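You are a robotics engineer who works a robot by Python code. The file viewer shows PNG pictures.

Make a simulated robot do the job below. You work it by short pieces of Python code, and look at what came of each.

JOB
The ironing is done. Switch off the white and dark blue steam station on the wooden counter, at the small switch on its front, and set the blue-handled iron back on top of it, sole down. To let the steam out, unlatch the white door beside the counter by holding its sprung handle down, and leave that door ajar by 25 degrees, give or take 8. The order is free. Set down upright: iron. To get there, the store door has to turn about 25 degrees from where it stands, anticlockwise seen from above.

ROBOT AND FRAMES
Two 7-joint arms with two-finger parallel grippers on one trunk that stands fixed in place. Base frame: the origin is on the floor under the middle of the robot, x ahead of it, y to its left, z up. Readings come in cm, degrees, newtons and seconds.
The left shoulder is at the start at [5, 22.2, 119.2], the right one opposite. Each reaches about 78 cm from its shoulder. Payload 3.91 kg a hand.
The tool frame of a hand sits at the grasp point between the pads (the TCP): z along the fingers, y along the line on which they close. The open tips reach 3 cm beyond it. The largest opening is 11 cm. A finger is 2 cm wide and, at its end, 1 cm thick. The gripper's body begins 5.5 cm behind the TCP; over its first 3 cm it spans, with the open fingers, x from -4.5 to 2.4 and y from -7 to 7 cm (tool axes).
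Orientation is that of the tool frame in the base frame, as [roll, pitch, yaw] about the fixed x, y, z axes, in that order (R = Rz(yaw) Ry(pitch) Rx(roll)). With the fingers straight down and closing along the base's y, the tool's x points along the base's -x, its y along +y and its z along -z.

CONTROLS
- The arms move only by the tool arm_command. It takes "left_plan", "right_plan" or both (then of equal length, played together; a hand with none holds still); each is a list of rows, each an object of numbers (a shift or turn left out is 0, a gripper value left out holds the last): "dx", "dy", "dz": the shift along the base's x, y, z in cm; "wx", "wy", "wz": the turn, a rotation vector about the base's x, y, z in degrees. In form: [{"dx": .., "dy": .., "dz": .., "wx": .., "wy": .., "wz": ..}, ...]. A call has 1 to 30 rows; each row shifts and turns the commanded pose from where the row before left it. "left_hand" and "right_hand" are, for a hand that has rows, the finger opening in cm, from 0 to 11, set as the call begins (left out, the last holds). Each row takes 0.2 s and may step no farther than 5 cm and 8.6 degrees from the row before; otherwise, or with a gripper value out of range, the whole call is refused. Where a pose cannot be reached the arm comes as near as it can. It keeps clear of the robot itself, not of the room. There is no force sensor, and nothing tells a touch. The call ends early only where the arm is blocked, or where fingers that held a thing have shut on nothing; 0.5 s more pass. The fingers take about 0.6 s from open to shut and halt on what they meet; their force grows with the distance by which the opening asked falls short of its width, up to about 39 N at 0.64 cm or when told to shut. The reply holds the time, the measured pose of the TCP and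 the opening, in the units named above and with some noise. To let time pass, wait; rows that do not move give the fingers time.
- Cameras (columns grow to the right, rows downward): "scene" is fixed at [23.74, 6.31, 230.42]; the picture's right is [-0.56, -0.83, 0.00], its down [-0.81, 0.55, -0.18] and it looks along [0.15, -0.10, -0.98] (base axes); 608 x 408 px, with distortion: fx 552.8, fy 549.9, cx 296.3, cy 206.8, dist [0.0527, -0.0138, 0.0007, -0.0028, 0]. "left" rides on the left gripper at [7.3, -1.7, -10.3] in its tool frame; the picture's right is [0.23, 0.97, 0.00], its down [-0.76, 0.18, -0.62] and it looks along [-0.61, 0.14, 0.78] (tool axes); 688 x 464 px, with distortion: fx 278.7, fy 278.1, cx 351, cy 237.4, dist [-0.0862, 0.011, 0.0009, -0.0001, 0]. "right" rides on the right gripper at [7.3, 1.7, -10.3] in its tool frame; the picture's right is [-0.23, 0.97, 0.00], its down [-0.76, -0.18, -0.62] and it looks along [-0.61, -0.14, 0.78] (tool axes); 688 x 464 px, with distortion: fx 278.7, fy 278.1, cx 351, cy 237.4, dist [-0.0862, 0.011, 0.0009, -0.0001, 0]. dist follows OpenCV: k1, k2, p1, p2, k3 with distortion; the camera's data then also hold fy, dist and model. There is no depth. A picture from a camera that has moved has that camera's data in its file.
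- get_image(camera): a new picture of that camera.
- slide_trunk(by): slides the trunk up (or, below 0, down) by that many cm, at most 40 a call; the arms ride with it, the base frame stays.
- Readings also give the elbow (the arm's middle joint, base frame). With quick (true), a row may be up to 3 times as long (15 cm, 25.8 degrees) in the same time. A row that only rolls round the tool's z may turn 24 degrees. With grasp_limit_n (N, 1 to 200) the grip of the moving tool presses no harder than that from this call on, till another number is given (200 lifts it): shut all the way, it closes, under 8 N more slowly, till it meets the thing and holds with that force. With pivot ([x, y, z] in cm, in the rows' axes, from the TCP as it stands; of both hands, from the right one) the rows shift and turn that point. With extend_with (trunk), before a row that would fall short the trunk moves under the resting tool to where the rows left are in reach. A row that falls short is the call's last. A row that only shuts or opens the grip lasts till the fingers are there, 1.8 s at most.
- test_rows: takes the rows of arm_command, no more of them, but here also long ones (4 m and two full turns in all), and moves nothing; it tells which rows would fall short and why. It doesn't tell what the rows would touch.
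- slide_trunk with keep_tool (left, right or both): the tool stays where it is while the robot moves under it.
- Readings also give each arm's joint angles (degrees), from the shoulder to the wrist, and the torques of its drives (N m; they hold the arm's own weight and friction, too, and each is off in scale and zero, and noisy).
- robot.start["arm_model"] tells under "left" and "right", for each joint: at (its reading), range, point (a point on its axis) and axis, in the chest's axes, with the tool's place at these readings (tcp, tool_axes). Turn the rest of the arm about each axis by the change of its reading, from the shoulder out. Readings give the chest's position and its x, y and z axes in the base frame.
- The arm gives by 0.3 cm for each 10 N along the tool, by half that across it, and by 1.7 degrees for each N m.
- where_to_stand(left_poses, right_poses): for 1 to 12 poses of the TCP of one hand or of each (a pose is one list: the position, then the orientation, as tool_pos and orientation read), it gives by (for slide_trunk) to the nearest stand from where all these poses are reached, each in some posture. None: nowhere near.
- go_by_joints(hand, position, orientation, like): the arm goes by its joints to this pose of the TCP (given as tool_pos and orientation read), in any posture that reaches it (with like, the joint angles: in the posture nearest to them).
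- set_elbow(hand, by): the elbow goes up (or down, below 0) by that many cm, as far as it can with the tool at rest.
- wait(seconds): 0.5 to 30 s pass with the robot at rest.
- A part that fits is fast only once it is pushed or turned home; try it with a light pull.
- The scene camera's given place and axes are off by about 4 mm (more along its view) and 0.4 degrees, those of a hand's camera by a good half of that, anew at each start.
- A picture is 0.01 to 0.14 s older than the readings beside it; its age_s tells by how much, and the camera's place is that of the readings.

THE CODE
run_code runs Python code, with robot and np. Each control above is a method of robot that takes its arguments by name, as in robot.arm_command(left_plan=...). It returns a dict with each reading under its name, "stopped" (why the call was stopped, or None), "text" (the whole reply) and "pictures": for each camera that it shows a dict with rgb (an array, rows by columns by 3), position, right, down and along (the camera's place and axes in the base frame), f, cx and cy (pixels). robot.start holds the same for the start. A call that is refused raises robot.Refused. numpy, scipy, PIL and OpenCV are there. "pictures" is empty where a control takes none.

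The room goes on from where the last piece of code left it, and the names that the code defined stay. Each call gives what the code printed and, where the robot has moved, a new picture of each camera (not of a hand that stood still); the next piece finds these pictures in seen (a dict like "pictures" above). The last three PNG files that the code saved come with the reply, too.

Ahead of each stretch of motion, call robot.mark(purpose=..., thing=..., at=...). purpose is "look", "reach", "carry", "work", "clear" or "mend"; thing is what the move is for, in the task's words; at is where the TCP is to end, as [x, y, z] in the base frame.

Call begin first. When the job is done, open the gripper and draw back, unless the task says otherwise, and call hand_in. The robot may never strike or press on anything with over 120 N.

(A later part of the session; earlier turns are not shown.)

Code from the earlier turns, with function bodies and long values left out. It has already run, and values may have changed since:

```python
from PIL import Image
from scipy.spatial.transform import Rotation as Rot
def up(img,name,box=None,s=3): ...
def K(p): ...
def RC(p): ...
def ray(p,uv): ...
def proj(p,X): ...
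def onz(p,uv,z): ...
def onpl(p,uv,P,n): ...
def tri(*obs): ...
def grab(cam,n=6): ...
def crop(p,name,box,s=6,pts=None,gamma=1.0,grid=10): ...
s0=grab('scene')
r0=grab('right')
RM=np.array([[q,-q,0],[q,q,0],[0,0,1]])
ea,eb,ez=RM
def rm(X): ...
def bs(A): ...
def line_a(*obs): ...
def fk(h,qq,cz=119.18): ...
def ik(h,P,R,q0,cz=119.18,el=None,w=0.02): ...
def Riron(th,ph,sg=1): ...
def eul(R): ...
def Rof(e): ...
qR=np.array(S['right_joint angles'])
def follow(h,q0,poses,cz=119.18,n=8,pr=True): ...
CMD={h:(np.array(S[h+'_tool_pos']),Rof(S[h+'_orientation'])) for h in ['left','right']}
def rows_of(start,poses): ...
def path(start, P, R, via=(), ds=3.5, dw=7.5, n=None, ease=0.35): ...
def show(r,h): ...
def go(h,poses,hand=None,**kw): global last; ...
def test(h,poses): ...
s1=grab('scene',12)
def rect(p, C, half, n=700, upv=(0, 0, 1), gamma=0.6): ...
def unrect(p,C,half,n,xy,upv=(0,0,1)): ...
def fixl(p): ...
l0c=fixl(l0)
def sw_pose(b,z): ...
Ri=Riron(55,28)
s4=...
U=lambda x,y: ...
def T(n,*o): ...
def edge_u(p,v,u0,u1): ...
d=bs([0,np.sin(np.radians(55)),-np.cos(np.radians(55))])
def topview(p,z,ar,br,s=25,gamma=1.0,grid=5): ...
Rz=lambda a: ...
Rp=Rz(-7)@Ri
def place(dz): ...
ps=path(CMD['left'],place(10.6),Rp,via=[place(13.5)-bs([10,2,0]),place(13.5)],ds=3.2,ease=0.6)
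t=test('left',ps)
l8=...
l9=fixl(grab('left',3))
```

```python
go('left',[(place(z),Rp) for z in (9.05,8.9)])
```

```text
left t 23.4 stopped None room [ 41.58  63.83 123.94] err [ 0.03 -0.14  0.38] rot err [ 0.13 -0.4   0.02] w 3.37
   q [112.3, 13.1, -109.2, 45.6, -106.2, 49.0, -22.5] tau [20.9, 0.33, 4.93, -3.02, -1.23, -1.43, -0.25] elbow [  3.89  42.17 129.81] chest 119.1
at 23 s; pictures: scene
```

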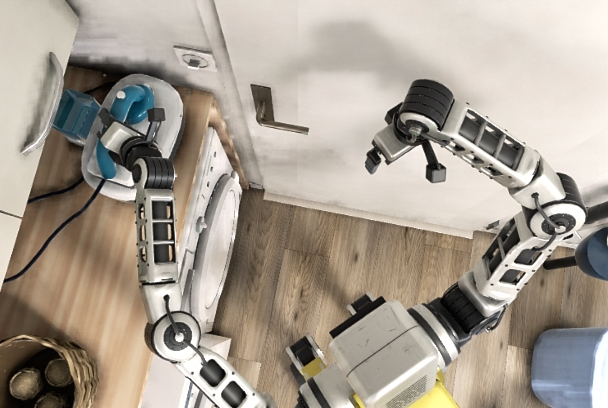

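```python
robot.mark(purpose='clear',thing='iron',at=(place(9.2)-9*Rz(-7)@d).tolist())
go('left',[(place(9.1),Rp)],hand=5.2)
l10=fixl(grab('left',3))
Ra=lambda a:Rot.from_rotvec(ea*np.radians(a)).as_matrix()
HINGE=bs([57.5,-46,0]);PIV=bs([52.5,37.7,109.2]);RG=7.8
def Rdoor(th,ph):
    th,ph=np.radians([th,ph]);dd=np.array([np.sin(th),0,-np.cos(th)]);e=np.array([0,-1,0])
    z=np.cos(ph)*dd+np.sin(ph)*e;x=np.cos(ph)*e-np.sin(ph)*dd
    return RM.T@np.array([x,np.cross(z,x),z]).T
def dpose(R0,psi,ang,back=0.8):
    P=PIV+Ra(psi)@(-RG*eb-back*R0[:,2]);R=Ra(psi)@R0
    return HINGE+Rz(ang)@(P-HINGE),Rz(ang)@R
qL=np.array(last['left_joint angles'])
print('chest top',[onz(s0,uv,127) for uv in [(333,340),(395,303),(437,360)]])
for th,ph in [(30,0),(40,0),(40,-15),(35,15),(50,0)]:
    R0=Rdoor(th,ph)
    seq=[(bs([38,52,130]),Rp),dpose(R0,0,0,9),dpose(R0,0,0),dpose(R0,45,0),dpose(R0,45,6),dpose(R0,0,12),dpose(R0,0,20),dpose(R0,0,25),dpose(R0,0,25,5)]
    print(th,ph,test('left',seq))
    for cz in (119.1,109):
        print(' cz',cz);follow('left',qL,[seq[i] for i in (0,1,2,3,5,7,8)],cz=cz,n=5)
```

```text
ped None room [ 41.51  64.   123.76] err [-0.04  0.03  0.  ] rot err [ 0.17  0.04 -0.03] w 5.16
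   q [112.0, 12.7, -109.1, 44.7, -105.7, 49.1, -23.5] tau [17.51, 0.48, 3.72, -2.45, -0.49, -0.64, -0.02] elbow [  3.92  41.9  129.5 ] chest 119.09
chest top [array([ 15.33,   3.93, 127.  ]), array([ 14.39,  -9.3 , 127.  ]), array([  2.01,  -9.6 , 127.  ])]
30 0 every row is in reach
 cz 119.1
   [ 121.   20.  -99.   75. -115.   70.   -7.] err 0.0 0.0 elbow(room) [ -0.63  42.52 133.73]
   [108.  -4. -90.  56. -82.  70. -73.] err 0.0 0.0 elbow(room) [ 10.72  35.98 128.42]
   [101. -13. -95.  41. -83.  64. -79.] err 0.0 0.0 elbow(room) [ 13.93  32.76 124.35]
   [  99.  -22. -115.   50. -119.   67.  -61.] err 0.0 0.0 elbow(room) [ 15.92  28.78 122.61]
   [ 105.   14.  -92.  101. -101.   72.  -32.] err 0.0 0.0 elbow(room) [  4.4   42.94 126.42]
   [118.  18. -92. 137. -97.  81.  12.] err 0.0 0.0 elbow(room) [  0.88  42.45 132.54]
   [122.  20. -84. 138. -87.  84.  11.] err 0.0 0.0 elbow(room) [ -0.68  42.05 134.5 ]
 cz 109
   [ 125.   12.  -88.   54. -111.   77.  -24.] err 0.0 0.0 elbow(room) [  2.    39.23 126.01]
   [118. -13. -86.  34. -75.  81. -84.] err 0.0 0.0 elbow(room) [ 11.77  30.84 122.56]
   [111. -22. -91.  20. -74.  75. -91.] err 0.0 0.0 elbow(room) [ 14.92  27.54 118.46]
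   [ 111.  -22. -111.   48. -108.   70.  -70.] err 0.0 0.0 elbow(room) [ 14.92  27.94 118.11]
   [117.  12. -88.  93. -86.  76. -39.] err 0.0 0.0 elbow(room) [  3.27  40.92 122.47]
   [136.  22. -87. 127. -74.  78.  -3.] err 0.0 0.0 elbow(room) [ -4.9   39.77 129.36]
   [138.  24. -81. 125. -68.  84.  -4.] err 0.0 0.0 elbow(room) [ -6.13  39.54 129.98]
40 0 left hand would fall short: row 9 (row 9: joint 4 at its end (1 is at the shoulder); short by 2.0 cm and 0.0 degrees; the last pose is in reach with the trunk moved by -40.0 cm; with extend_with the robot looks for a place from which the rows are in reach)
 cz 119.1
   [ 121.   20.  -99.   75. -115.   70.   -7.] err 0.0 0.0 elbow(room) [ -0.63  42.52 133.73]
   [108.   5. -94.  74. -90.  57. -61.] err 0.0 0.0 elbow(room) [  7.44  39.72 128.4 ]
   [ 99.  -5. -94.  58. -93.  53. -68.] err 0.0 0.0 elbow(room) [ 11.69  36.59 123.66]
   [ 100.  -15. -115.   63. -130.   61.  -52.] err 0.0 0.0 elbow(room) [ 14.42  32.25 123.05]
   [ 102.   17.  -92.  109. -115.   69.  -24.] err 0.0 0.0 elbow(room) [  3.16  44.13 125.04]
   [ 117.   16.  -93.  143. -109.   85.   21.] err 0.0 0.0 elbow(room) [  1.82  42.   132.36]
   [126.  17. -87. 144. -97.  83.  22.] err 0.42 0.42 elbow(room) [ -0.3   40.58 136.22]
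 cz 109
   [ 125.   12.  -88.   54. -111.   77.  -24.] err 0.0 0.0 elbow(room) [  2.    39.23 126.01]
   [116.   1. -86.  61. -82.  68. -70.] err 0.0 0.0 elbow(room) [  7.91  37.09 122.  ]
   [110.  -8. -91.  48. -82.  61. -76.] err 0.0 0.0 elbow(room) [ 11.75  34.16 118.84]
   [ 112.  -14. -111.   62. -117.   62.  -61.] err 0.0 0.0 elbow(room) [ 13.11  31.48 119.16]
   [117.  17. -90. 102. -96.  69. -31.] err 0.0 0.0 elbow(room) [  1.57  42.14 122.29]
   [141.  23. -90. 134. -83.  74.   6.] err 0.0 0.0 elbow(room) [ -6.33  38.66 130.85]
   [144.  25. -83. 133. -74.  78.   3.] err 0.0 0.0 elbow(room) [ -8.38  38.33 131.58]
40 -15 left hand would fall short: row 9 (row 9: the arm would meet the robot's body; short by 2.4 cm and 0.0 degrees; no clear posture reaches the last pose from here; it does with the tool turned by [-11.0, 4.0, -10.0] degrees about the base axes; with extend_with the robot looks for a place from which the rows are in reach)
 cz 119.1
   [ 121.   20.  -99.   75. -115.   70.   -7.] err 0.0 0.0 elbow(room) [ -0.63  42.52 133.73]
   [ 109.   -2.  -93.   76. -107.   69.  -45.] err 0.0 0.0 elbow(room) [  9.97  36.8  128.74]
   [ 100.  -10.  -95.   60. -112.   62.  -52.] err 0.0 0.0 elbow(room) [ 13.03  34.54 123.85]
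   [  96.  -21. -119.   59. -144.   72.  -43.] err 0.0 0.0 elbow(room) [ 15.8   29.6  120.82]
   [ 100.    8.  -90.  106. -122.   87.  -18.] err 0.0 0.0 elbow(room) [  7.01  41.49 124.34]
   [ 119.    3.  -93.  136. -101.   98.   27.] err 0.0 0.0 elbow(room) [  6.58  37.59 133.32]
   [121.   2. -84. 136. -92. 103.  28.] err 0.0 0.0 elbow(room) [  6.57  36.32 134.84]
 cz 109
   [ 125.   12.  -88.   54. -111.   77.  -24.] err 0.0 0.0 elbow(room) [  2.    39.23 126.01]
   [120.  -5. -90.  64. -94.  73. -55.] err 0.0 0.0 elbow(room) [  9.25  33.91 123.75]
   [113. -13. -96.  51. -95.  65. -61.] err 0.0 0.0 elbow(room) [ 12.52  31.99 119.95]
   [ 111.  -20. -116.   62. -130.   71.  -49.] err 0.0 0.0 elbow(room) [ 14.56  29.11 117.97]
   [ 118.    8.  -90.  100. -104.   84.  -23.] err 0.0 0.0 elbow(room) [  4.79  39.35 123.07]
   [141.  11. -88. 128. -81.  89.  11.] err 0.0 0.0 elbow(room) [ -1.5   35.11 131.89]
   [144.  11. -81. 126. -74.  94.  11.] err 0.0 0.0 elbow(room) [ -2.49  34.07 133.  ]
35 15 left hand would fall short: row 9 (row 9: joint 4 at its end (1 is at the shoulder); short by 4.4 cm and 0.0 degrees; the last pose is in reach with the trunk moved by -5.0 cm; with extend_with the robot looks for a place from which the rows are in reach)
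 cz 119.1
   [ 121.   20.  -99.   75. -115.   70.   -7.] err 0.0 0.0 elbow(room) [ -0.63  42.52 133.73]
   [103.   3. -87.  56. -70.  64. -88.] err 0.0 0.0 elbow(room) [  8.71  39.43 125.96]
   [ 99.  -8. -96.  41. -63.  57. -95.] err 0.0 0.0 elbow(room) [ 12.68  35.18 123.54]
   [ 103.  -15. -115.   54. -103.   55.  -72.] err 0.0 0.0 elbow(room) [ 14.28  31.94 124.66]
   [107.  22. -98. 104. -93.  51. -40.] err 0.0 0.0 elbow(room) [  0.52  45.06 126.94]
   [ 118.   30.  -96.  144. -107.   64.    9.] err 0.17 0.17 elbow(room) [ -4.63  45.36 131.32]
   [125.  34. -91. 144. -93.  63.   3.] err 1.2 1.2 elbow(room) [ -7.81  44.83 133.75]
 cz 109
   [ 125.   12.  -88.   54. -111.   77.  -24.] err 0.0 0.0 elbow(room) [  2.    39.23 126.01]
   [110.  -5. -75.  37. -73.  79. -93.] err 0.0 0.0 elbow(room) [ 10.65  35.27 119.67]
   [106. -16. -82.  24. -69.  72. -99.] err 0.0 0.0 elbow(room) [ 14.    31.17 117.05]
   [ 109.  -15. -103.   50. -100.   65.  -83.] err 0.0 0.0 elbow(room) [ 13.48  31.59 118.02]
   [111.  21. -85.  97. -83.  65. -47.] err 0.0 0.0 elbow(room) [  0.55  44.18 119.26]
   [129.  34. -85. 135. -81.  67.  -5.] err 0.0 0.0 elbow(room) [ -8.56  43.77 125.54]
   [133.  38. -79. 134. -72.  70.  -9.] err 0.0 0.0 elbow(room) [-11.26  43.59 126.15]
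50 0 left hand would fall short: row 8, 9 (row 8: joint 4 at its end (1 is at the shoulder); short by 2.7 cm and 2.0 degrees; no clear posture reaches the last pose from here; it does with the tool turned by [5.0, 14.0, 0.0] degrees about the base axes; with extend_with the robot looks for a place from which the rows are in reach)
 cz 119.1
   [ 121.   20.  -99.   75. -115.   70.   -7.] err 0.0 0.0 elbow(room) [ -0.63  42.52 133.73]
   [ 107.   12.  -96.   87. -104.   46.  -48.] err 0.0 0.0 elbow(room) [  4.92  42.2  127.51]
   [  97.    1.  -95.   69. -107.   43.  -56.] err 0.0 0.0 elbow(room) [  9.93  38.98 122.69]
   [  99.   -9. -116.   71. -143.   55.  -44.] err 0.0 0.0 elbow(room) [ 12.98  34.88 122.88]
   [  98.   20.  -92.  116. -130.   68.  -16.] err 0.0 0.0 elbow(room) [  2.23  45.08 122.89]
   [ 116.   11.  -95.  144. -119.   92.   28.] err 1.61 1.61 elbow(room) [  4.35  40.63 131.74]
   [ 138.    9.  -94.  144. -102.   78.   33.] err 3.04 3.04 elbow(room) [  0.33  35.2  140.98]
 cz 109
   [ 125.   12.  -88.   54. -111.   77.  -24.] err 0.0 0.0 elbow(room) [  2.    39.23 126.01]
   [113.  10. -87.  78. -93.  57. -59.] err 0.0 0.0 elbow(room) [  5.    40.59 120.8 ]
   [107.  -1. -91.  62. -93.  50. -65.] err 0.0 0.0 elbow(room) [  9.77  37.47 117.8 ]
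   [ 111.   -8. -111.   72. -129.   55.  -53.] err 0.0 0.0 elbow(room) [ 11.5   34.47 118.96]
   [ 115.   20.  -90.  110. -110.   65.  -22.] err 0.0 0.0 elbow(room) [  0.47  43.29 121.29]
   [138.  22. -87. 140. -95.  79.  16.] err 0.0 0.0 elbow(room) [ -5.12  39.1  130.09]
   [141.  24. -79. 141. -86.  82.  15.] err 0.0 0.0 elbow(room) [ -7.18  38.64 131.08]
at 25 s; pictures: scene, left
```

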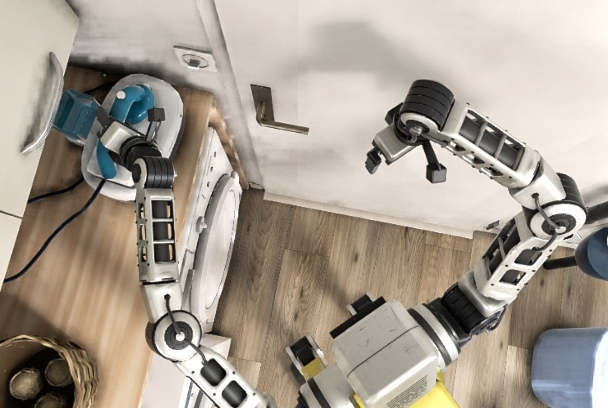

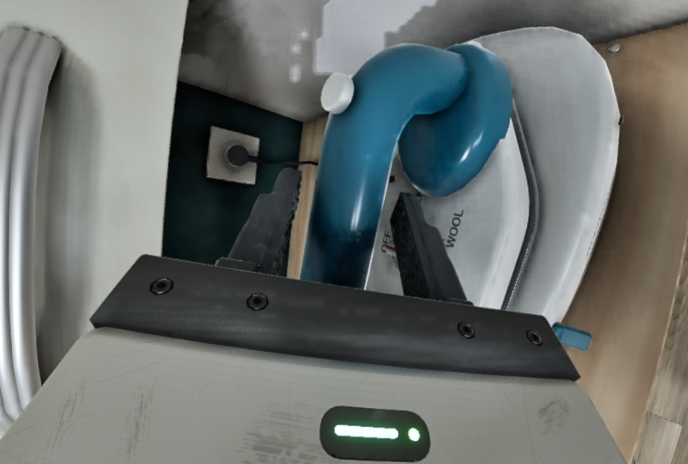

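```python
P=place(9.2)-9*Rz(-7)@d
go('left',path(CMD['left'],P,Rp,ds=2.8))
l11=fixl(grab('left'));r11=grab('right');s11=grab('scene')
Image.fromarray(np.hstack([rect(l11,bs([43,62,117]),17,700,gamma=1),rect(s11,bs([42,62,116]),18,700,upv=eb,gamma=1)])).save('a.png')
print('bin',[onz(s0,uv,z) for uv,z in [((533,365),0),((545,330),0),((606,330),50)]],'pole',onz(s0,(545,265),0))
nD=Rz(25)@ea
RD=CMD['right'][1]
for PR,yaw,via in [([5,-35,64],0,[[40,-22,100],[25,-32,72]]),([5,-35,64],-45,[[40,-22,100],[25,-32,72]]),([5,-33,54],-30,[[40,-22,100],[25,-32,68]])]:
    ps=path(CMD['right'],np.array(PR,float),Rz(yaw)@RD,via=via,ds=4.9,ease=0.25);print(PR,yaw,len(ps),test('right',ps))
    qq=qR
    for i,(p,R) in enumerate(ps):
        qq,e=ik('right',p,R,qq);el=fk('right',qq)[2][3]
        if i%4==0 or i==len(ps)-1: print('  ',p.round(0),qq.round(0),round(e,2),el.round(0),'a',round(el@ea),round(p@ea),'n',round(el@nD),round(p@nD))
```

```text
left t 26.3 stopped None room [ 40.55  56.8  129.  ] err [-0.11  0.15 -0.02] rot err [0.17 0.04 0.07] w 5.16
   q [121.5, 14.4, -108.3, 59.6, -106.9, 59.2, -13.7] tau [15.95, 0.13, 4.77, -3.02, -0.55, -0.45, -0.03] elbow [  1.8   40.97 133.82] chest 119.09
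bin [array([-47.32, -59.66,   0.  ]), array([-39.36, -72.25,   0.  ]), array([-36.14, -70.97,  50.  ])] pole [-18.92 -88.85   0.  ]
[5, -35, 64] 0 23 every row is in reach
   [ 37. -24. 135.] [ 161.   35. -129.   81.  -39.  110. -145.] 0.0 [ 15. -38. 143.] a 37 43 n 27 43
   [ 37. -24. 119.] [ 152.   49. -130.  110.  -52.   90. -134.] 0.0 [ 16. -44. 137.] a 42 43 n 30 43
   [ 34. -26. 101.] [ 125.   65. -128.  129.  -83.   77. -122.] 0.0 [ 17. -49. 126.] a 47 42 n 33 40
   [ 27. -29.  84.] [  92.   74. -134.  131. -120.   60. -114.] 0.0 [ 15. -50. 118.] a 46 39 n 31 35
   [ 17. -32.  72.] [  59.   74. -130.  121. -150.   44. -101.] 0.0 [ 13. -50. 113.] a 45 35 n 29 27
   [  9. -34.  66.] [ -24.   70.  -54.  111. -164.   40. -114.] 0.0 [  1. -50. 108.] a 36 31 n 18 20
   [  5. -35.  64.] [ -49.   57.  -25.  106. -164.   39. -133.] 0.0 [ -7. -47. 107.] a 28 28 n 10 17
[5, -35, 64] -45 23 every row is in reach
   [ 37. -24. 135.] [ 161.   35. -129.   81.  -39.  109. -143.] 0.0 [ 15. -38. 143.] a 37 43 n 27 43
   [ 37. -24. 119.] [ 151.   50. -130.  110.  -53.   90. -125.] 0.0 [ 16. -44. 137.] a 42 43 n 30 43
   [ 34. -26. 101.] [ 128.   64. -132.  129.  -82.   75. -105.] 0.0 [ 17. -48. 127.] a 46 42 n 33 40
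   [ 27. -29.  84.] [  93.   73. -134.  131. -120.   60.  -88.] 0.0 [ 15. -50. 118.] a 46 39 n 31 35
   [ 17. -32.  72.] [  64.   72. -136.  121. -151.   43.  -63.] 0.0 [ 14. -50. 113.] a 45 35 n 30 27
   [  9. -34.  66.] [ -24.   70.  -54.  111. -164.   40.  -72.] 0.0 [  1. -50. 108.] a 36 31 n 18 20
   [  5. -35.  64.] [ -49.   57.  -25.  106. -164.   39.  -88.] 0.0 [ -7. -47. 107.] a 28 28 n 10 17
[5, -33, 54] -30 25 every row is in reach
   [ 37. -24. 135.] [ 161.   35. -129.   81.  -39.  110. -144.] 0.0 [ 15. -38. 143.] a 37 43 n 27 43
   [ 37. -24. 120.] [ 153.   48. -130.  108.  -51.   92. -129.] 0.0 [ 16. -43. 137.] a 42 43 n 30 43
   [ 35. -25. 103.] [ 131.   61. -131.  127.  -77.   76. -113.] 0.0 [ 18. -48. 128.] a 46 42 n 33 41
   [ 29. -28.  85.] [  98.   68. -136.  129. -115.   59.  -97.] 0.0 [ 18. -49. 119.] a 47 40 n 33 36
   [ 21. -30.  70.] [  66.   62. -137.  115. -147.   41.  -73.] 0.0 [ 18. -48. 112.] a 47 36 n 33 30
   [ 12. -32.  60.] [  17.   61.  -98.   97. -164.   36.  -73.] 0.0 [  9. -47. 104.] a 40 32 n 25 23
   [  5. -33.  54.] [ -32.   40.  -35.   80. -164.   32. -113.] 0.0 [ -6. -41.  99.] a 24 27 n 8 16
at 26 s; pictures: scene, left, a.png
```

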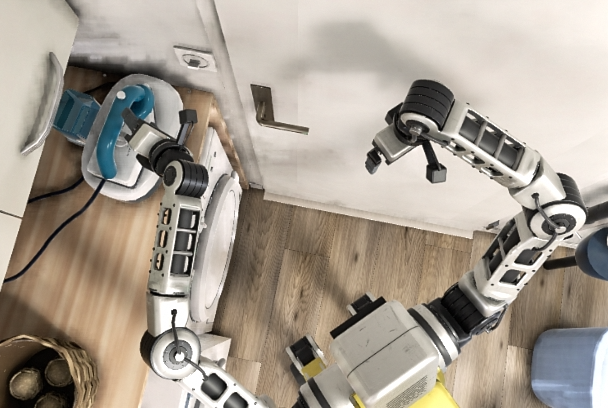

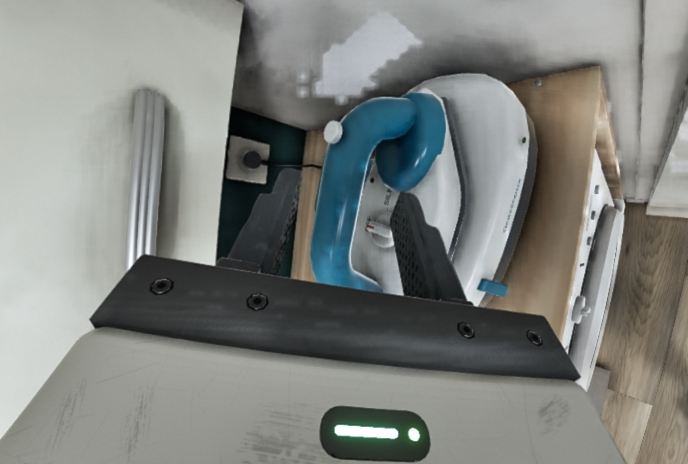

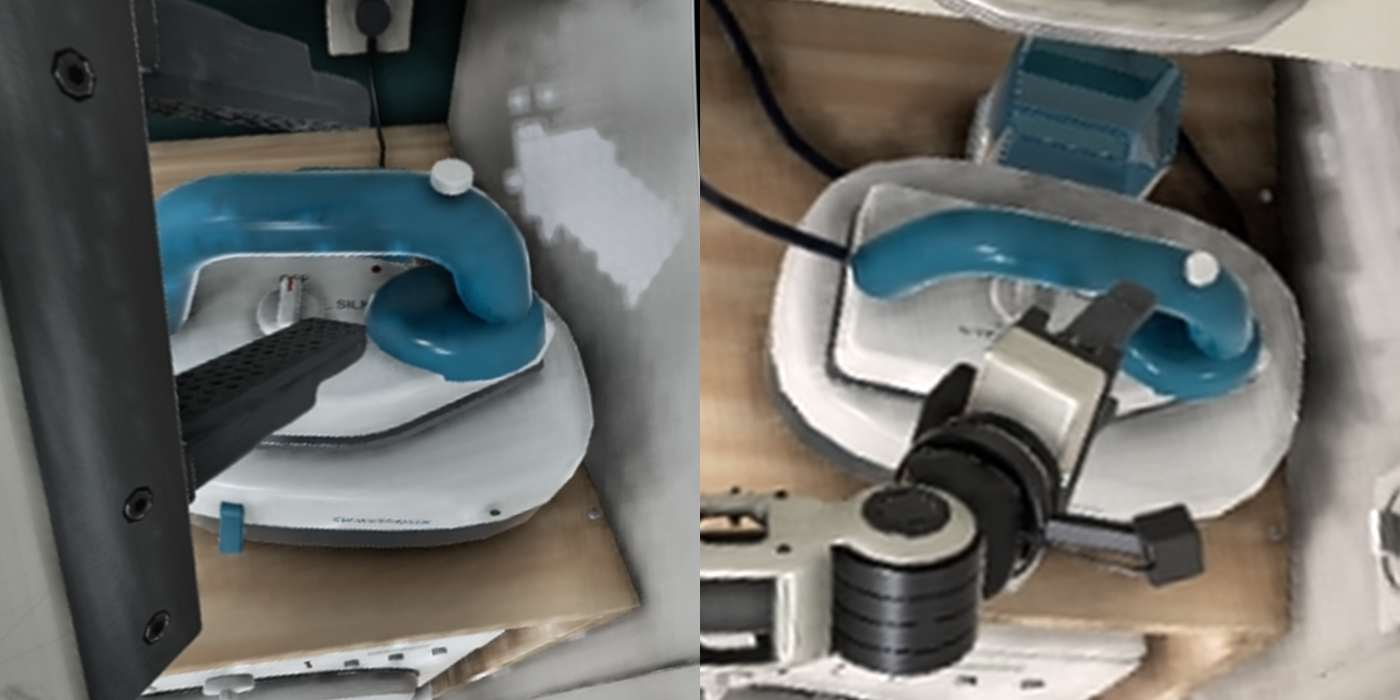

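```python
r12=grab('right',10)
PR=np.array([4,-33,56.])
ps=path(CMD['right'],PR,Rz(-30)@RD,via=[[38,-22,100],[24,-31,70]],ds=4.9,ease=0.25);t=test('right',ps);print(len(ps),t)
if t.startswith('every'):
    robot.mark(purpose='clear',thing='white door (right arm out of its swing)',at=PR.tolist())
    go('right',ps)
    print('elbow n',np.array(last['right_elbow'])@nD,last['right_elbow'])
s12=grab('scene',10)
up(np.hstack([s1['rgb'][100:130,165:195],s12['rgb'][100:130,165:195]]),'a.png',s=14)
```

```text
24 every row is in reach
right t 31.8 stopped None room [ 26.3  -20.63  55.86] err [ 0.14 -0.13 -0.14] rot err [ 0.17  0.15 -0.2 ] w 11.01
   q [-39.8, 38.6, -25.3, 85.6, -162.9, 33.9, -119.9] tau [-3.12, 5.13, 0.61, 3.01, -0.09, 0.23, 0.07] elbow [ 22.01 -34.59  99.81] chest 119.15
elbow n 5.3243818108986805 [-8.9, -40.02, 99.81]
at 32 s; pictures: scene, right, a.png
```

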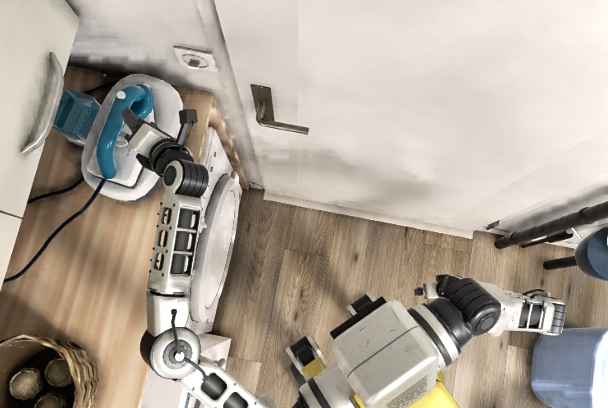

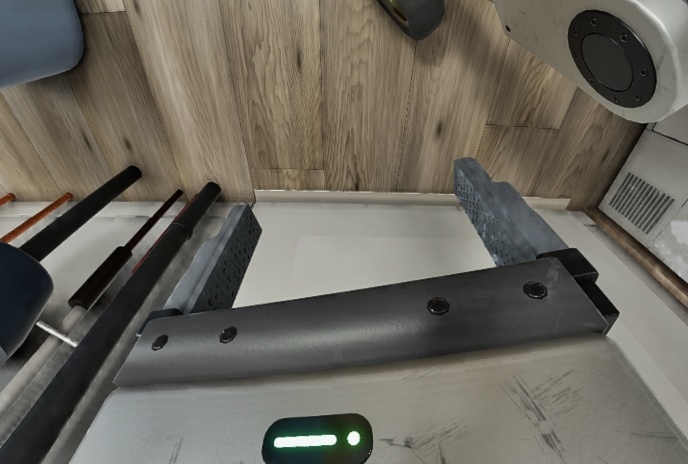

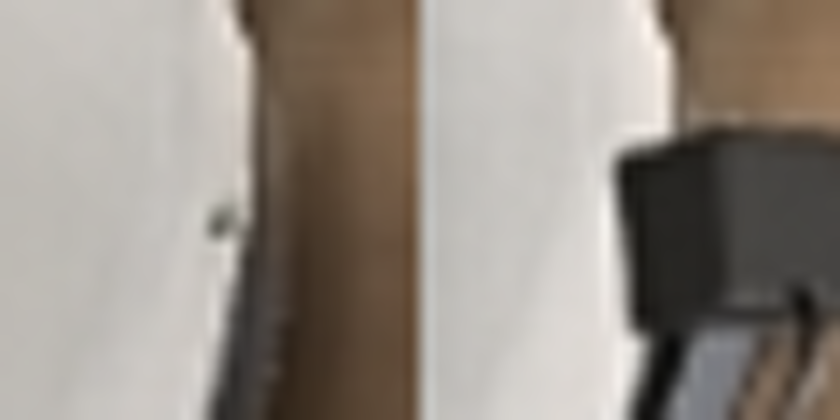

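```python
r13=grab('right',8)
R0=Rdoor(32,3);dD=bs([np.sin(np.radians(32)),0,-np.cos(np.radians(32))])
P,_=dpose(R0,0,0,8.5)
ps=path(CMD['left'],P,R0,via=[bs([39,42,130])],ds=4,dw=8.0);t=test('left',ps);print(len(ps),t,rm(P))
if t.startswith('every'):
    robot.mark(purpose='reach',thing='handle of the white door',at=dpose(R0,0,0)[0].tolist())
    go('left',ps,hand=3.8)
    l14=fixl(grab('left'));s14=grab('scene',10)
    crop(l14,'a.png',(220,20,480,280),s=4,gamma=0.8,pts=[PIV-eb*k for k in (0,4,7.8,11.5)])
    crop(s14,'b.png',(455,170,608,275),s=8)
    up(np.hstack([s1['rgb'][100:130,165:195],s4['rgb'][100:130,165:195],s14['rgb'][100:130,165:195]]),'c.png',s=14)
```

```text
12 every row is in reach [ 48.    30.34 116.4 ]
left t 34.7 stopped None room [ 47.99  30.24 116.27] err [-0.01 -0.1  -0.13] rot err [-0.25  0.14 -0.12] w 3.81
   q [108.4, -2.1, -93.2, 57.5, -77.6, 64.9, -74.9] tau [15.08, 1.72, 4.75, -1.65, -0.18, -0.61, 0.02] elbow [  9.81  37.05 128.17] chest 119.2
at 35 s; pictures: scene, left, a.png, b.png, c.png
```

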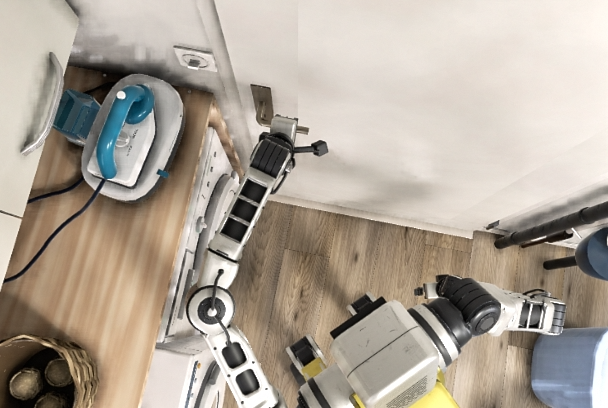

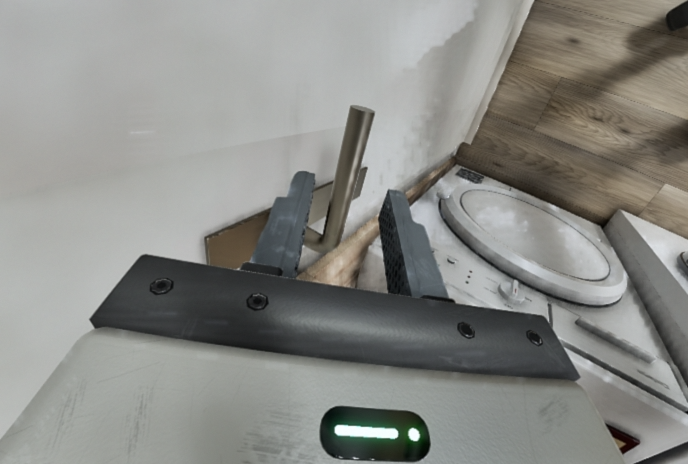

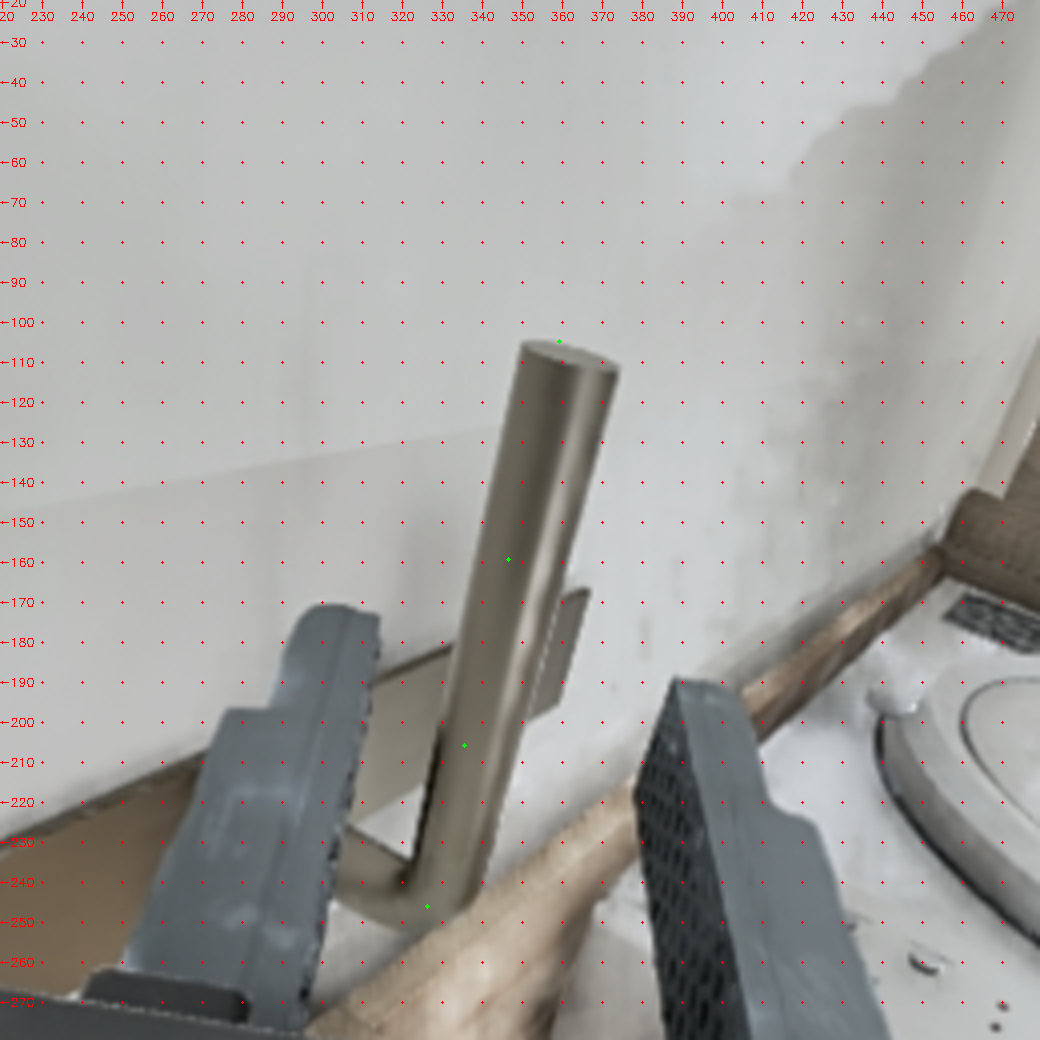

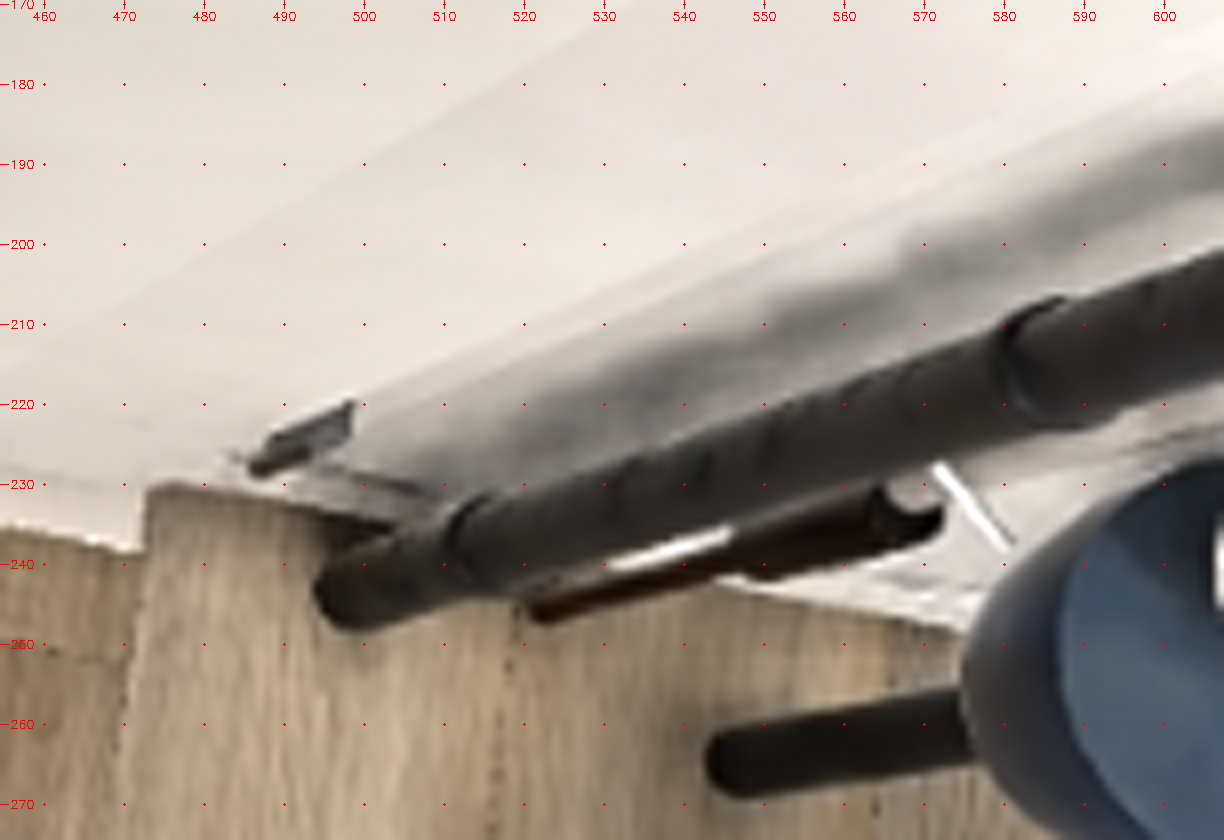

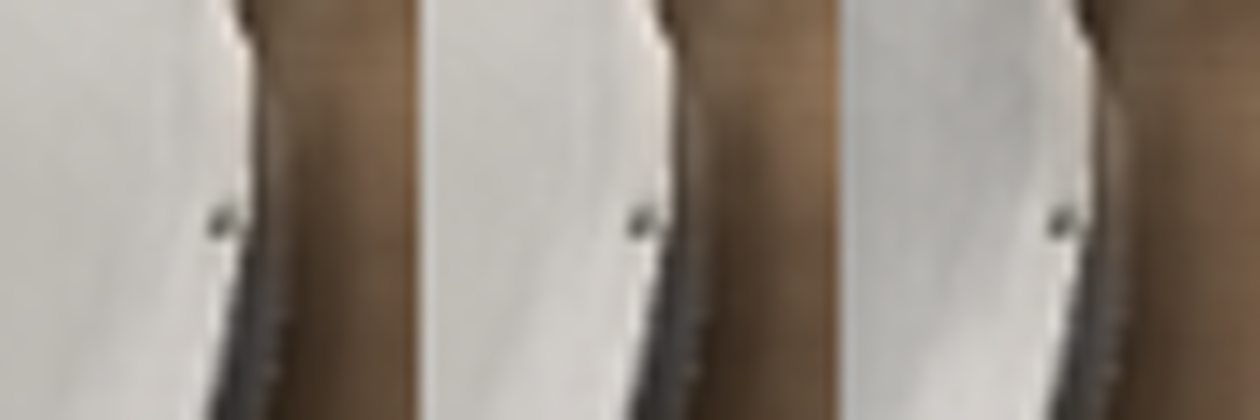

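```python
T('tip',(l14,(361.7,108.3)),(s0,(308,131)),(r0,(409,206)))
T('bend',(l14,(328,245.5)),(s0,(260.3,120.5)),(r0,(456,234)))
T('plate top corner near lever',(l14,(205,237)),(s0,(270,87)))
T('plate bottom corner',(l14,(367,167)),(r0,(418,216)))
for uv in [(254,191),(570,199)]: print('strip r13',rm(onz(r13,uv,1)))
for uv in [(472,238.5),(263.5,199)]: print('strip s',rm(onz(s0,uv,1)))
for uv in [(228,2),(396,112)]: print('strip r0',rm(onz(r0,uv,1)))
print('strip l0',rm(onz(l0c,(306,135.5),1)),rm(onz(l0c,(212,4),1)))
for uv in [(308,236),(315,242)]: print('stem',rm(onz(l14,uv,109.15)))
for uv in [(261.5,104),(260.3,112)]: print('stem s',rm(onz(s0,uv,109.15)))
print('pole',rm(onz(s14,(498,244),0)),rm(onz(r13,(212,190),0)))
crop(l14,'a.png',(190,150,390,290),s=6,gamma=0.8)
crop(r13,'b.png',(180,150,620,290),s=3,gamma=0.8,grid=20)
```

```text
tip [ 52.42  26.27 109.06] [0.13, 0.18, 0.23]
bend [ 52.57  37.43 109.15] [0.23, 0.06, 0.18]
plate top corner near lever [ 57.85  35.89 116.86] [0.11, 0.11]
plate bottom corner [ 54.99  32.62 102.38] [1.14, 1.14]
strip r13 [ 55.36 -45.25   1.  ]
strip r13 [54.7  42.81  1.  ]
strip s [ 54.52 -45.15   1.  ]
strip s [54.6  43.51  1.  ]
strip r0 [ 55.33 -44.96   1.  ]
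strip r0 [55.53 43.53  1.  ]
strip l0 [55.49 44.23  1.  ] [ 54.86 -21.65   1.  ]
stem [ 54.54  37.8  109.15]
stem [ 53.72  37.99 109.15]
stem s [ 56.59  37.92 109.15]
stem s [ 54.63  37.81 109.15]
pole [ 54.46 -56.3    0.  ] [ 55.77 -57.23   0.  ]
at 35 s; pictures: a.png, b.png
```

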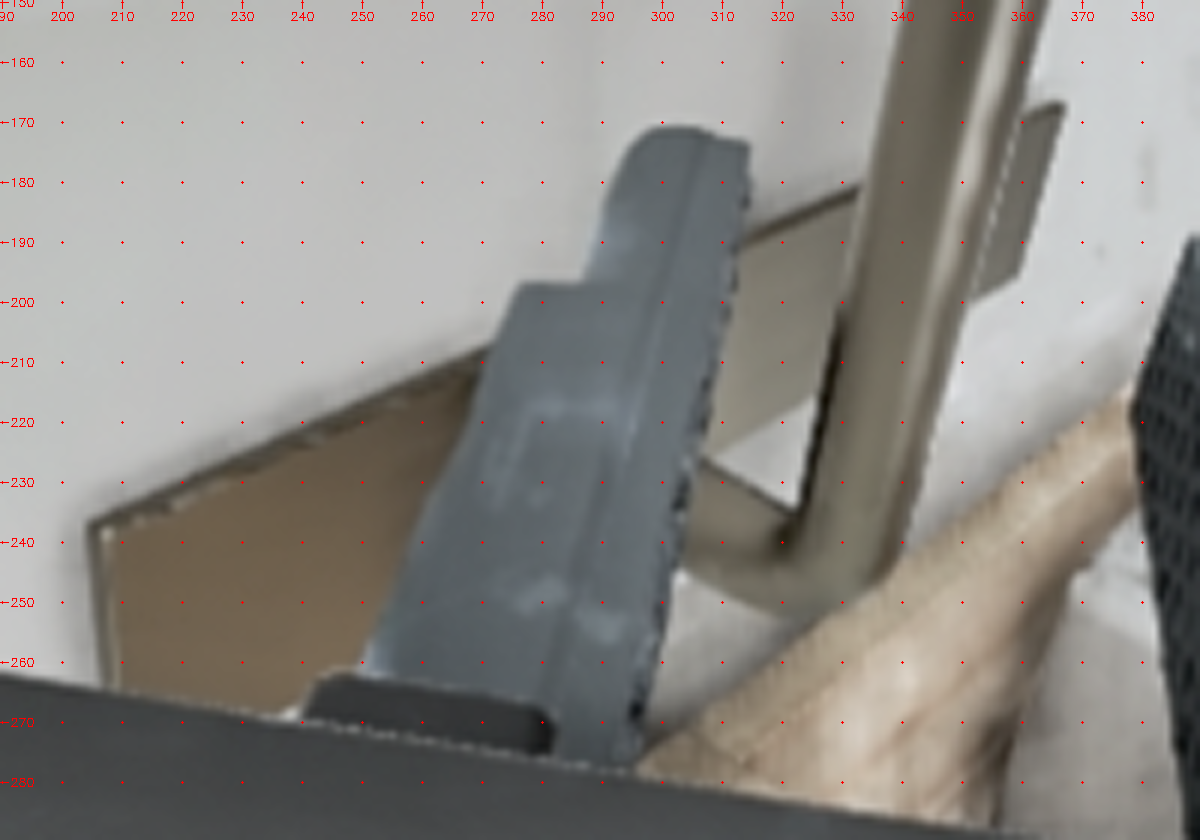

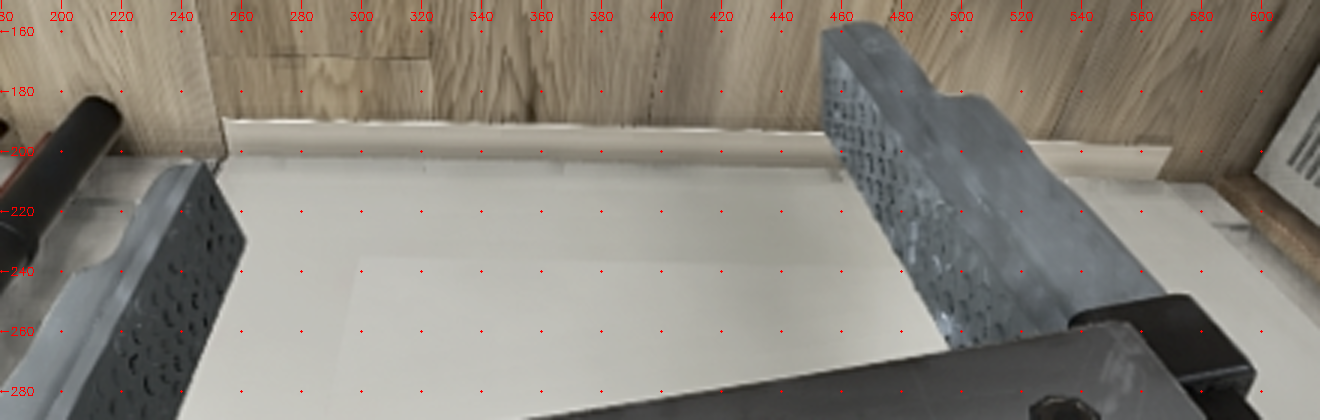

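```python
HINGE=bs([57.4,-45.8,0]);PIV=bs([52.42,37.85,109.1]);RG=8.0
ps=path(CMD['left'],*dpose(R0,0,0),ds=2.0)
go('left',ps);base_tau=np.array(last['left_joint torques']);base_q=np.array(last['left_joint angles'])
l15=fixl(grab('left',3))
go('left',[CMD['left']],hand=0)
l16=fixl(grab('left',3))
up(np.hstack([l15['rgb'][60:320,180:500],l16['rgb'][60:320,180:500]]),'a.png',s=2.3)
print(test('left',[dpose(R0,p,0) for p in range(5,51,5)]+[dpose(R0,45,a) for a in (2,4,6)]+[dpose(R0,45-9*i,6+1.2*i) for i in range(1,6)]+[dpose(R0,0,a) for a in (15,18,21,23,25)]+[dpose(R0,0,25,5.5)]))
```

```text
left t 36.3 stopped None room [ 52.03  29.88 109.77] err [ 0.03 -0.01 -0.01] rot err [-0.16  0.04 -0.01] w 3.81
   q [100.5, -11.0, -95.5, 44.1, -79.8, 60.2, -80.4] tau [16.31, 2.01, 4.0, -0.54, -0.15, -0.62, 0.06] elbow [ 13.4   33.89 124.32] chest 119.2
left t 36.8 stopped None room [ 52.07  30.   109.69] err [ 0.07  0.1  -0.09] rot err [-0.25  0.14 -0.02] w 1.65
   q [100.5, -11.0, -95.5, 44.1, -79.7, 60.4, -80.5] tau [16.98, 1.21, 4.69, -1.77, -0.12, -1.12, -0.03] elbow [ 13.4   33.89 124.32] chest 119.2
every row is in reach
at 37 s; pictures: scene, left, a.png
```

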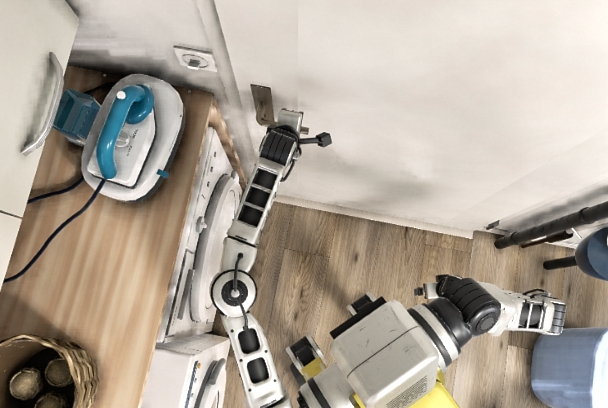

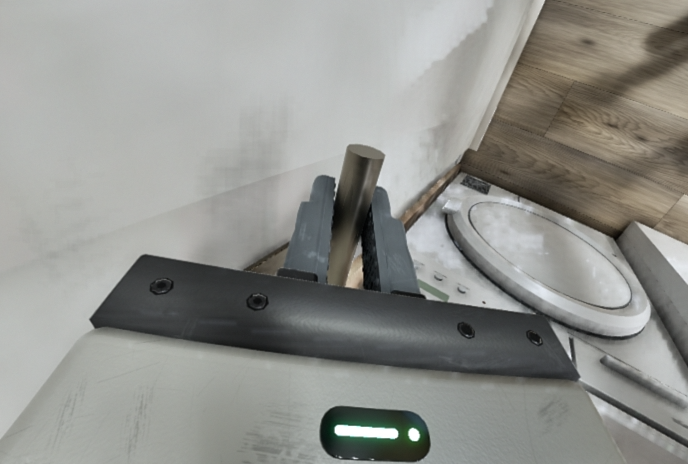

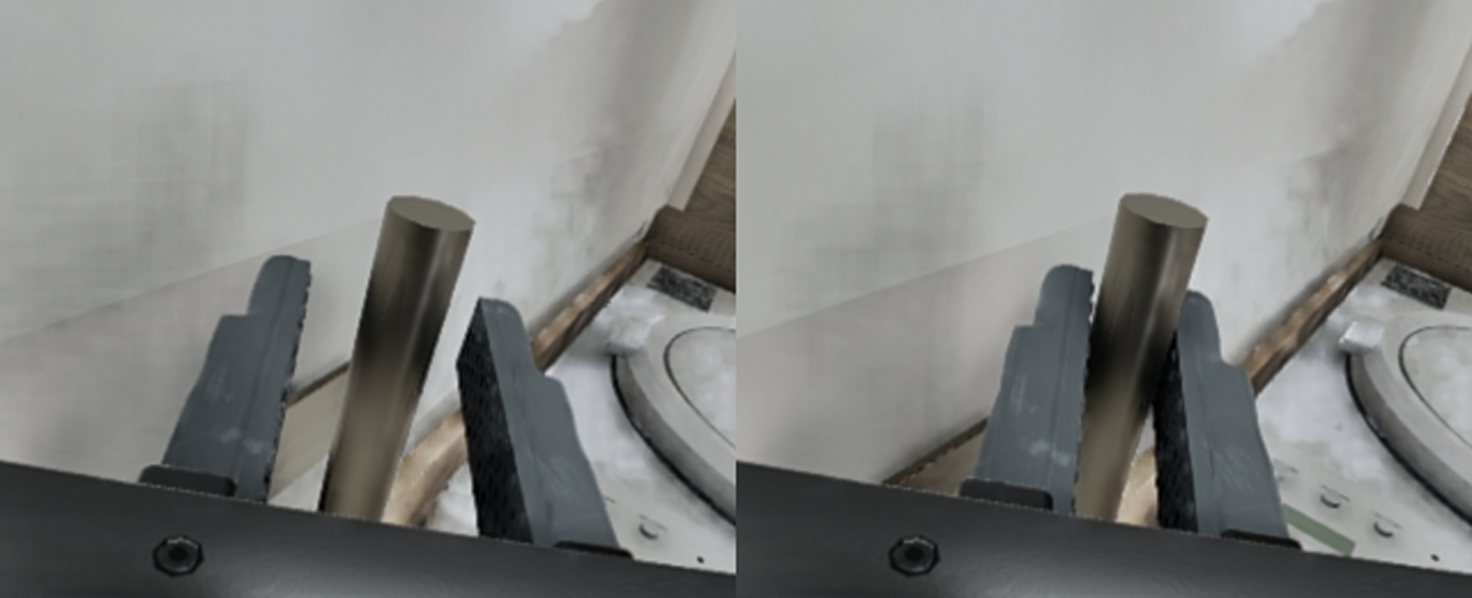

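```python
FREE=[([133.5,21.7,-75.4,94.7,-43.5,111.9,-91.8],[9.02,0.82,3.89,-3.11,0.03,-0.04,0]),([121.6,3.2,-120.2,96.7,-121.8,97.0,36.9],[13.32,2.83,4.47,-2.44,-0.81,0.44,0.04]),
([115.7,3.6,-130.8,81.9,-133.6,87.9,31.9],[15.16,1.65,3.58,-2.92,-0.92,0.42,0.07]),([139.8,68.6,-122.0,139.1,-127.0,77.8,13.6],[7.11,-5.03,4.74,-2.4,-0.93,0.05,0.09]),
([130.3,72.8,-123.3,128.8,-135.6,67.0,6.9],[7.94,-5.13,5.68,-1.21,-0.87,-0.29,0.12]),([112.0,12.7,-109.1,44.7,-105.7,49.1,-23.5],[17.51,0.48,3.72,-2.45,-0.49,-0.64,-0.02]),
([121.5,14.4,-108.3,59.6,-106.9,59.2,-13.7],[15.95,0.13,4.77,-3.02,-0.55,-0.45,-0.03]),([108.4,-2.1,-93.2,57.5,-77.6,64.9,-74.9],[15.08,1.72,4.75,-1.65,-0.18,-0.61,0.02]),(base_q,base_tau)]
def jac(qq):
    qq=np.array(qq,float);p,R,pt=fk('left',qq);J=np.zeros((6,7));Gz=np.zeros((7,3))
    for i in range(7):
        x=qq.copy();x[i]+=0.05;p2,R2,pt2=fk('left',x);h=np.radians(.05)
        J[:3,i]=(p2-p)/100/h;J[3:,i]=Rot.from_matrix(R2@R.T).as_rotvec()/h
        Gz[i]=np.array([pt2[3,2]-pt[3,2],pt2[5,2]-pt[5,2],p2[2]-p[2]])/100/h
    return J,Gz
A=np.vstack([jac(x)[1] for x,_ in FREE]);y=np.concatenate([t for _,t in FREE]);W=np.linalg.lstsq(A,y,rcond=None)[0];sd=np.sqrt(((A@W-y).reshape(-1,7)**2).mean(0));print(W,sd)
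def force(r):
    J,Gz=jac(r['left_joint angles']);t=np.array(r['left_joint torques'])-Gz@W
    M=np.vstack([J.T/sd[:,None],np.diag([1/50]*3+[1/0.7]*3)]);x=np.linalg.lstsq(M,np.r_[t/sd,np.zeros(6)],rcond=None)[0]
    print('   hand exerts F(room)',rm(x[:3]),'M',rm(x[3:]));return x
force(last)
robot.mark(purpose='work',thing='handle of the white door',at=dpose(R0,38,0)[0].tolist())
go('left',[dpose(R0,p,0) for p in (3,8,14,20,25,29,32)]);force(last)
l17=fixl(grab('left',3))
up(np.hstack([l16['rgb'][60:320,180:500],l17['rgb'][60:320,180:500]]),'a.png',s=2.3)
```

```text
[24.63 13.46  4.86] [0.21 0.4  0.28 0.32 0.11 0.09 0.06]
   hand exerts F(room) [3.98 0.32 1.69] M [ 0.01  0.17 -0.04]
left t 38.5 stopped None room [ 51.89  30.6  105.63] err [-0.1  -0.15  0.17] rot err [-0.96 -0.7   0.32] w 1.66
   q [104.8, -17.6, -114.5, 53.4, -101.3, 57.5, -63.2] tau [14.18, 3.87, 1.83, -3.9, -1.27, 0.25, -0.76] elbow [ 14.29  30.88 125.77] chest 119.2
   hand exerts F(room) [ 4.51  4.85 -2.65] M [ 0.45  0.65 -0.34]
at 39 s; pictures: scene, left, a.png
```

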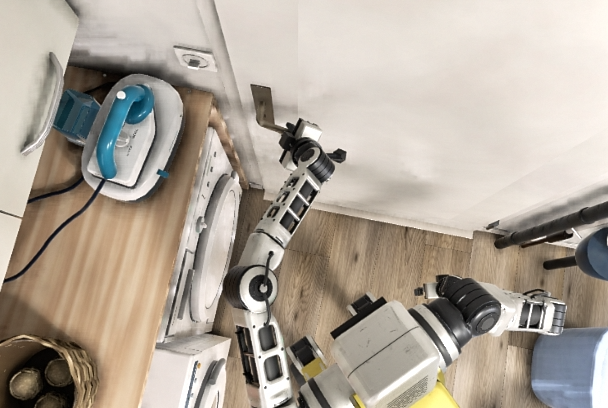

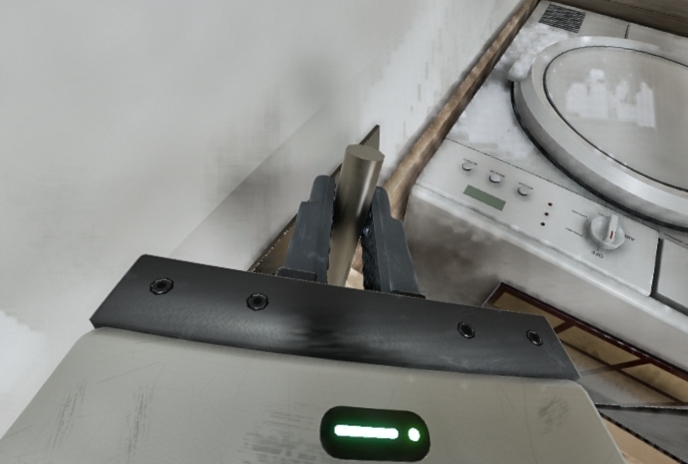

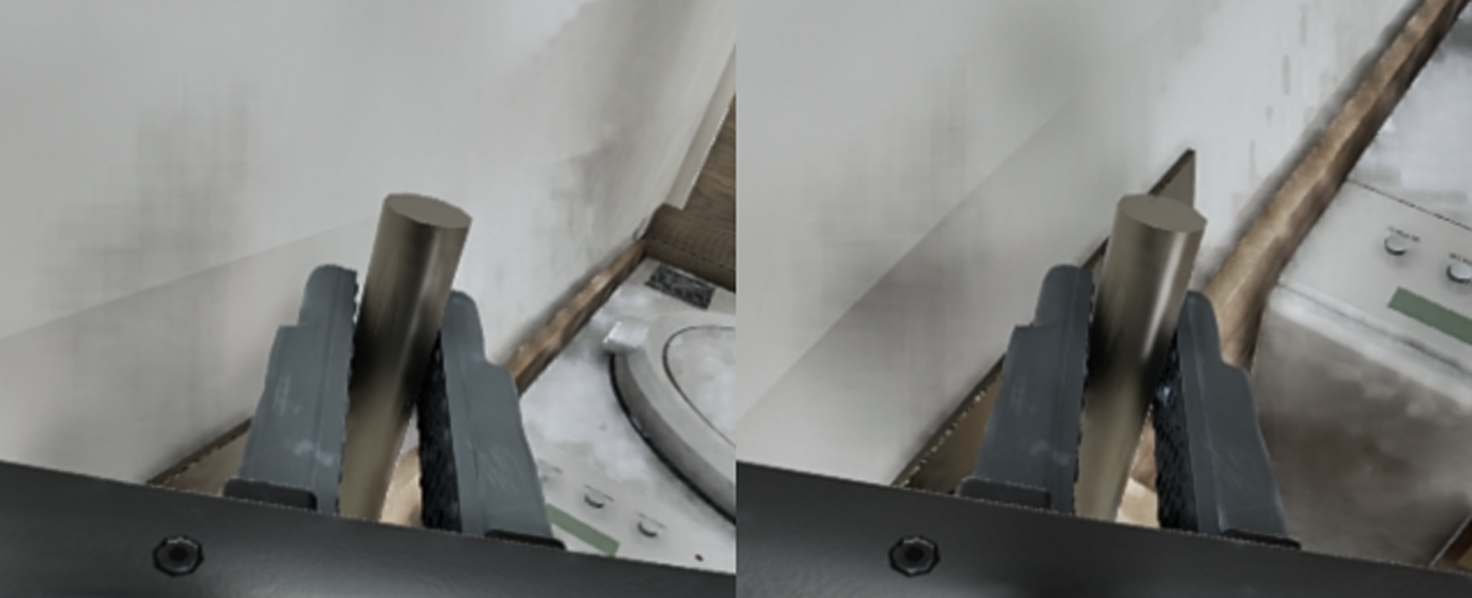

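```python
def lever(r):
    x=force(r);p=np.array(r['left_tool_pos']);print('   torque on spindle',round((np.cross((p-PIV)/100,x[:3])+x[3:])@ea,2))
go('left',[dpose(R0,p,0) for p in (35,38)]);lever(last)
```

```text
left t 39.4 stopped None room [ 51.9   30.86 104.94] err [-0.1  -0.3   0.21] rot err [-1.06 -0.68  0.35] w 1.66
   q [104.0, -19.1, -116.2, 53.6, -106.9, 59.2, -61.3] tau [13.79, 3.65, 1.04, -3.65, -1.34, 0.48, -0.7] elbow [ 14.74  30.26 124.8 ] chest 119.14
   hand exerts F(room) [ 3.23  4.54 -3.93] M [ 0.79  0.33 -0.18]
   torque on spindle 1.25
at 39 s; pictures: scene, left
```

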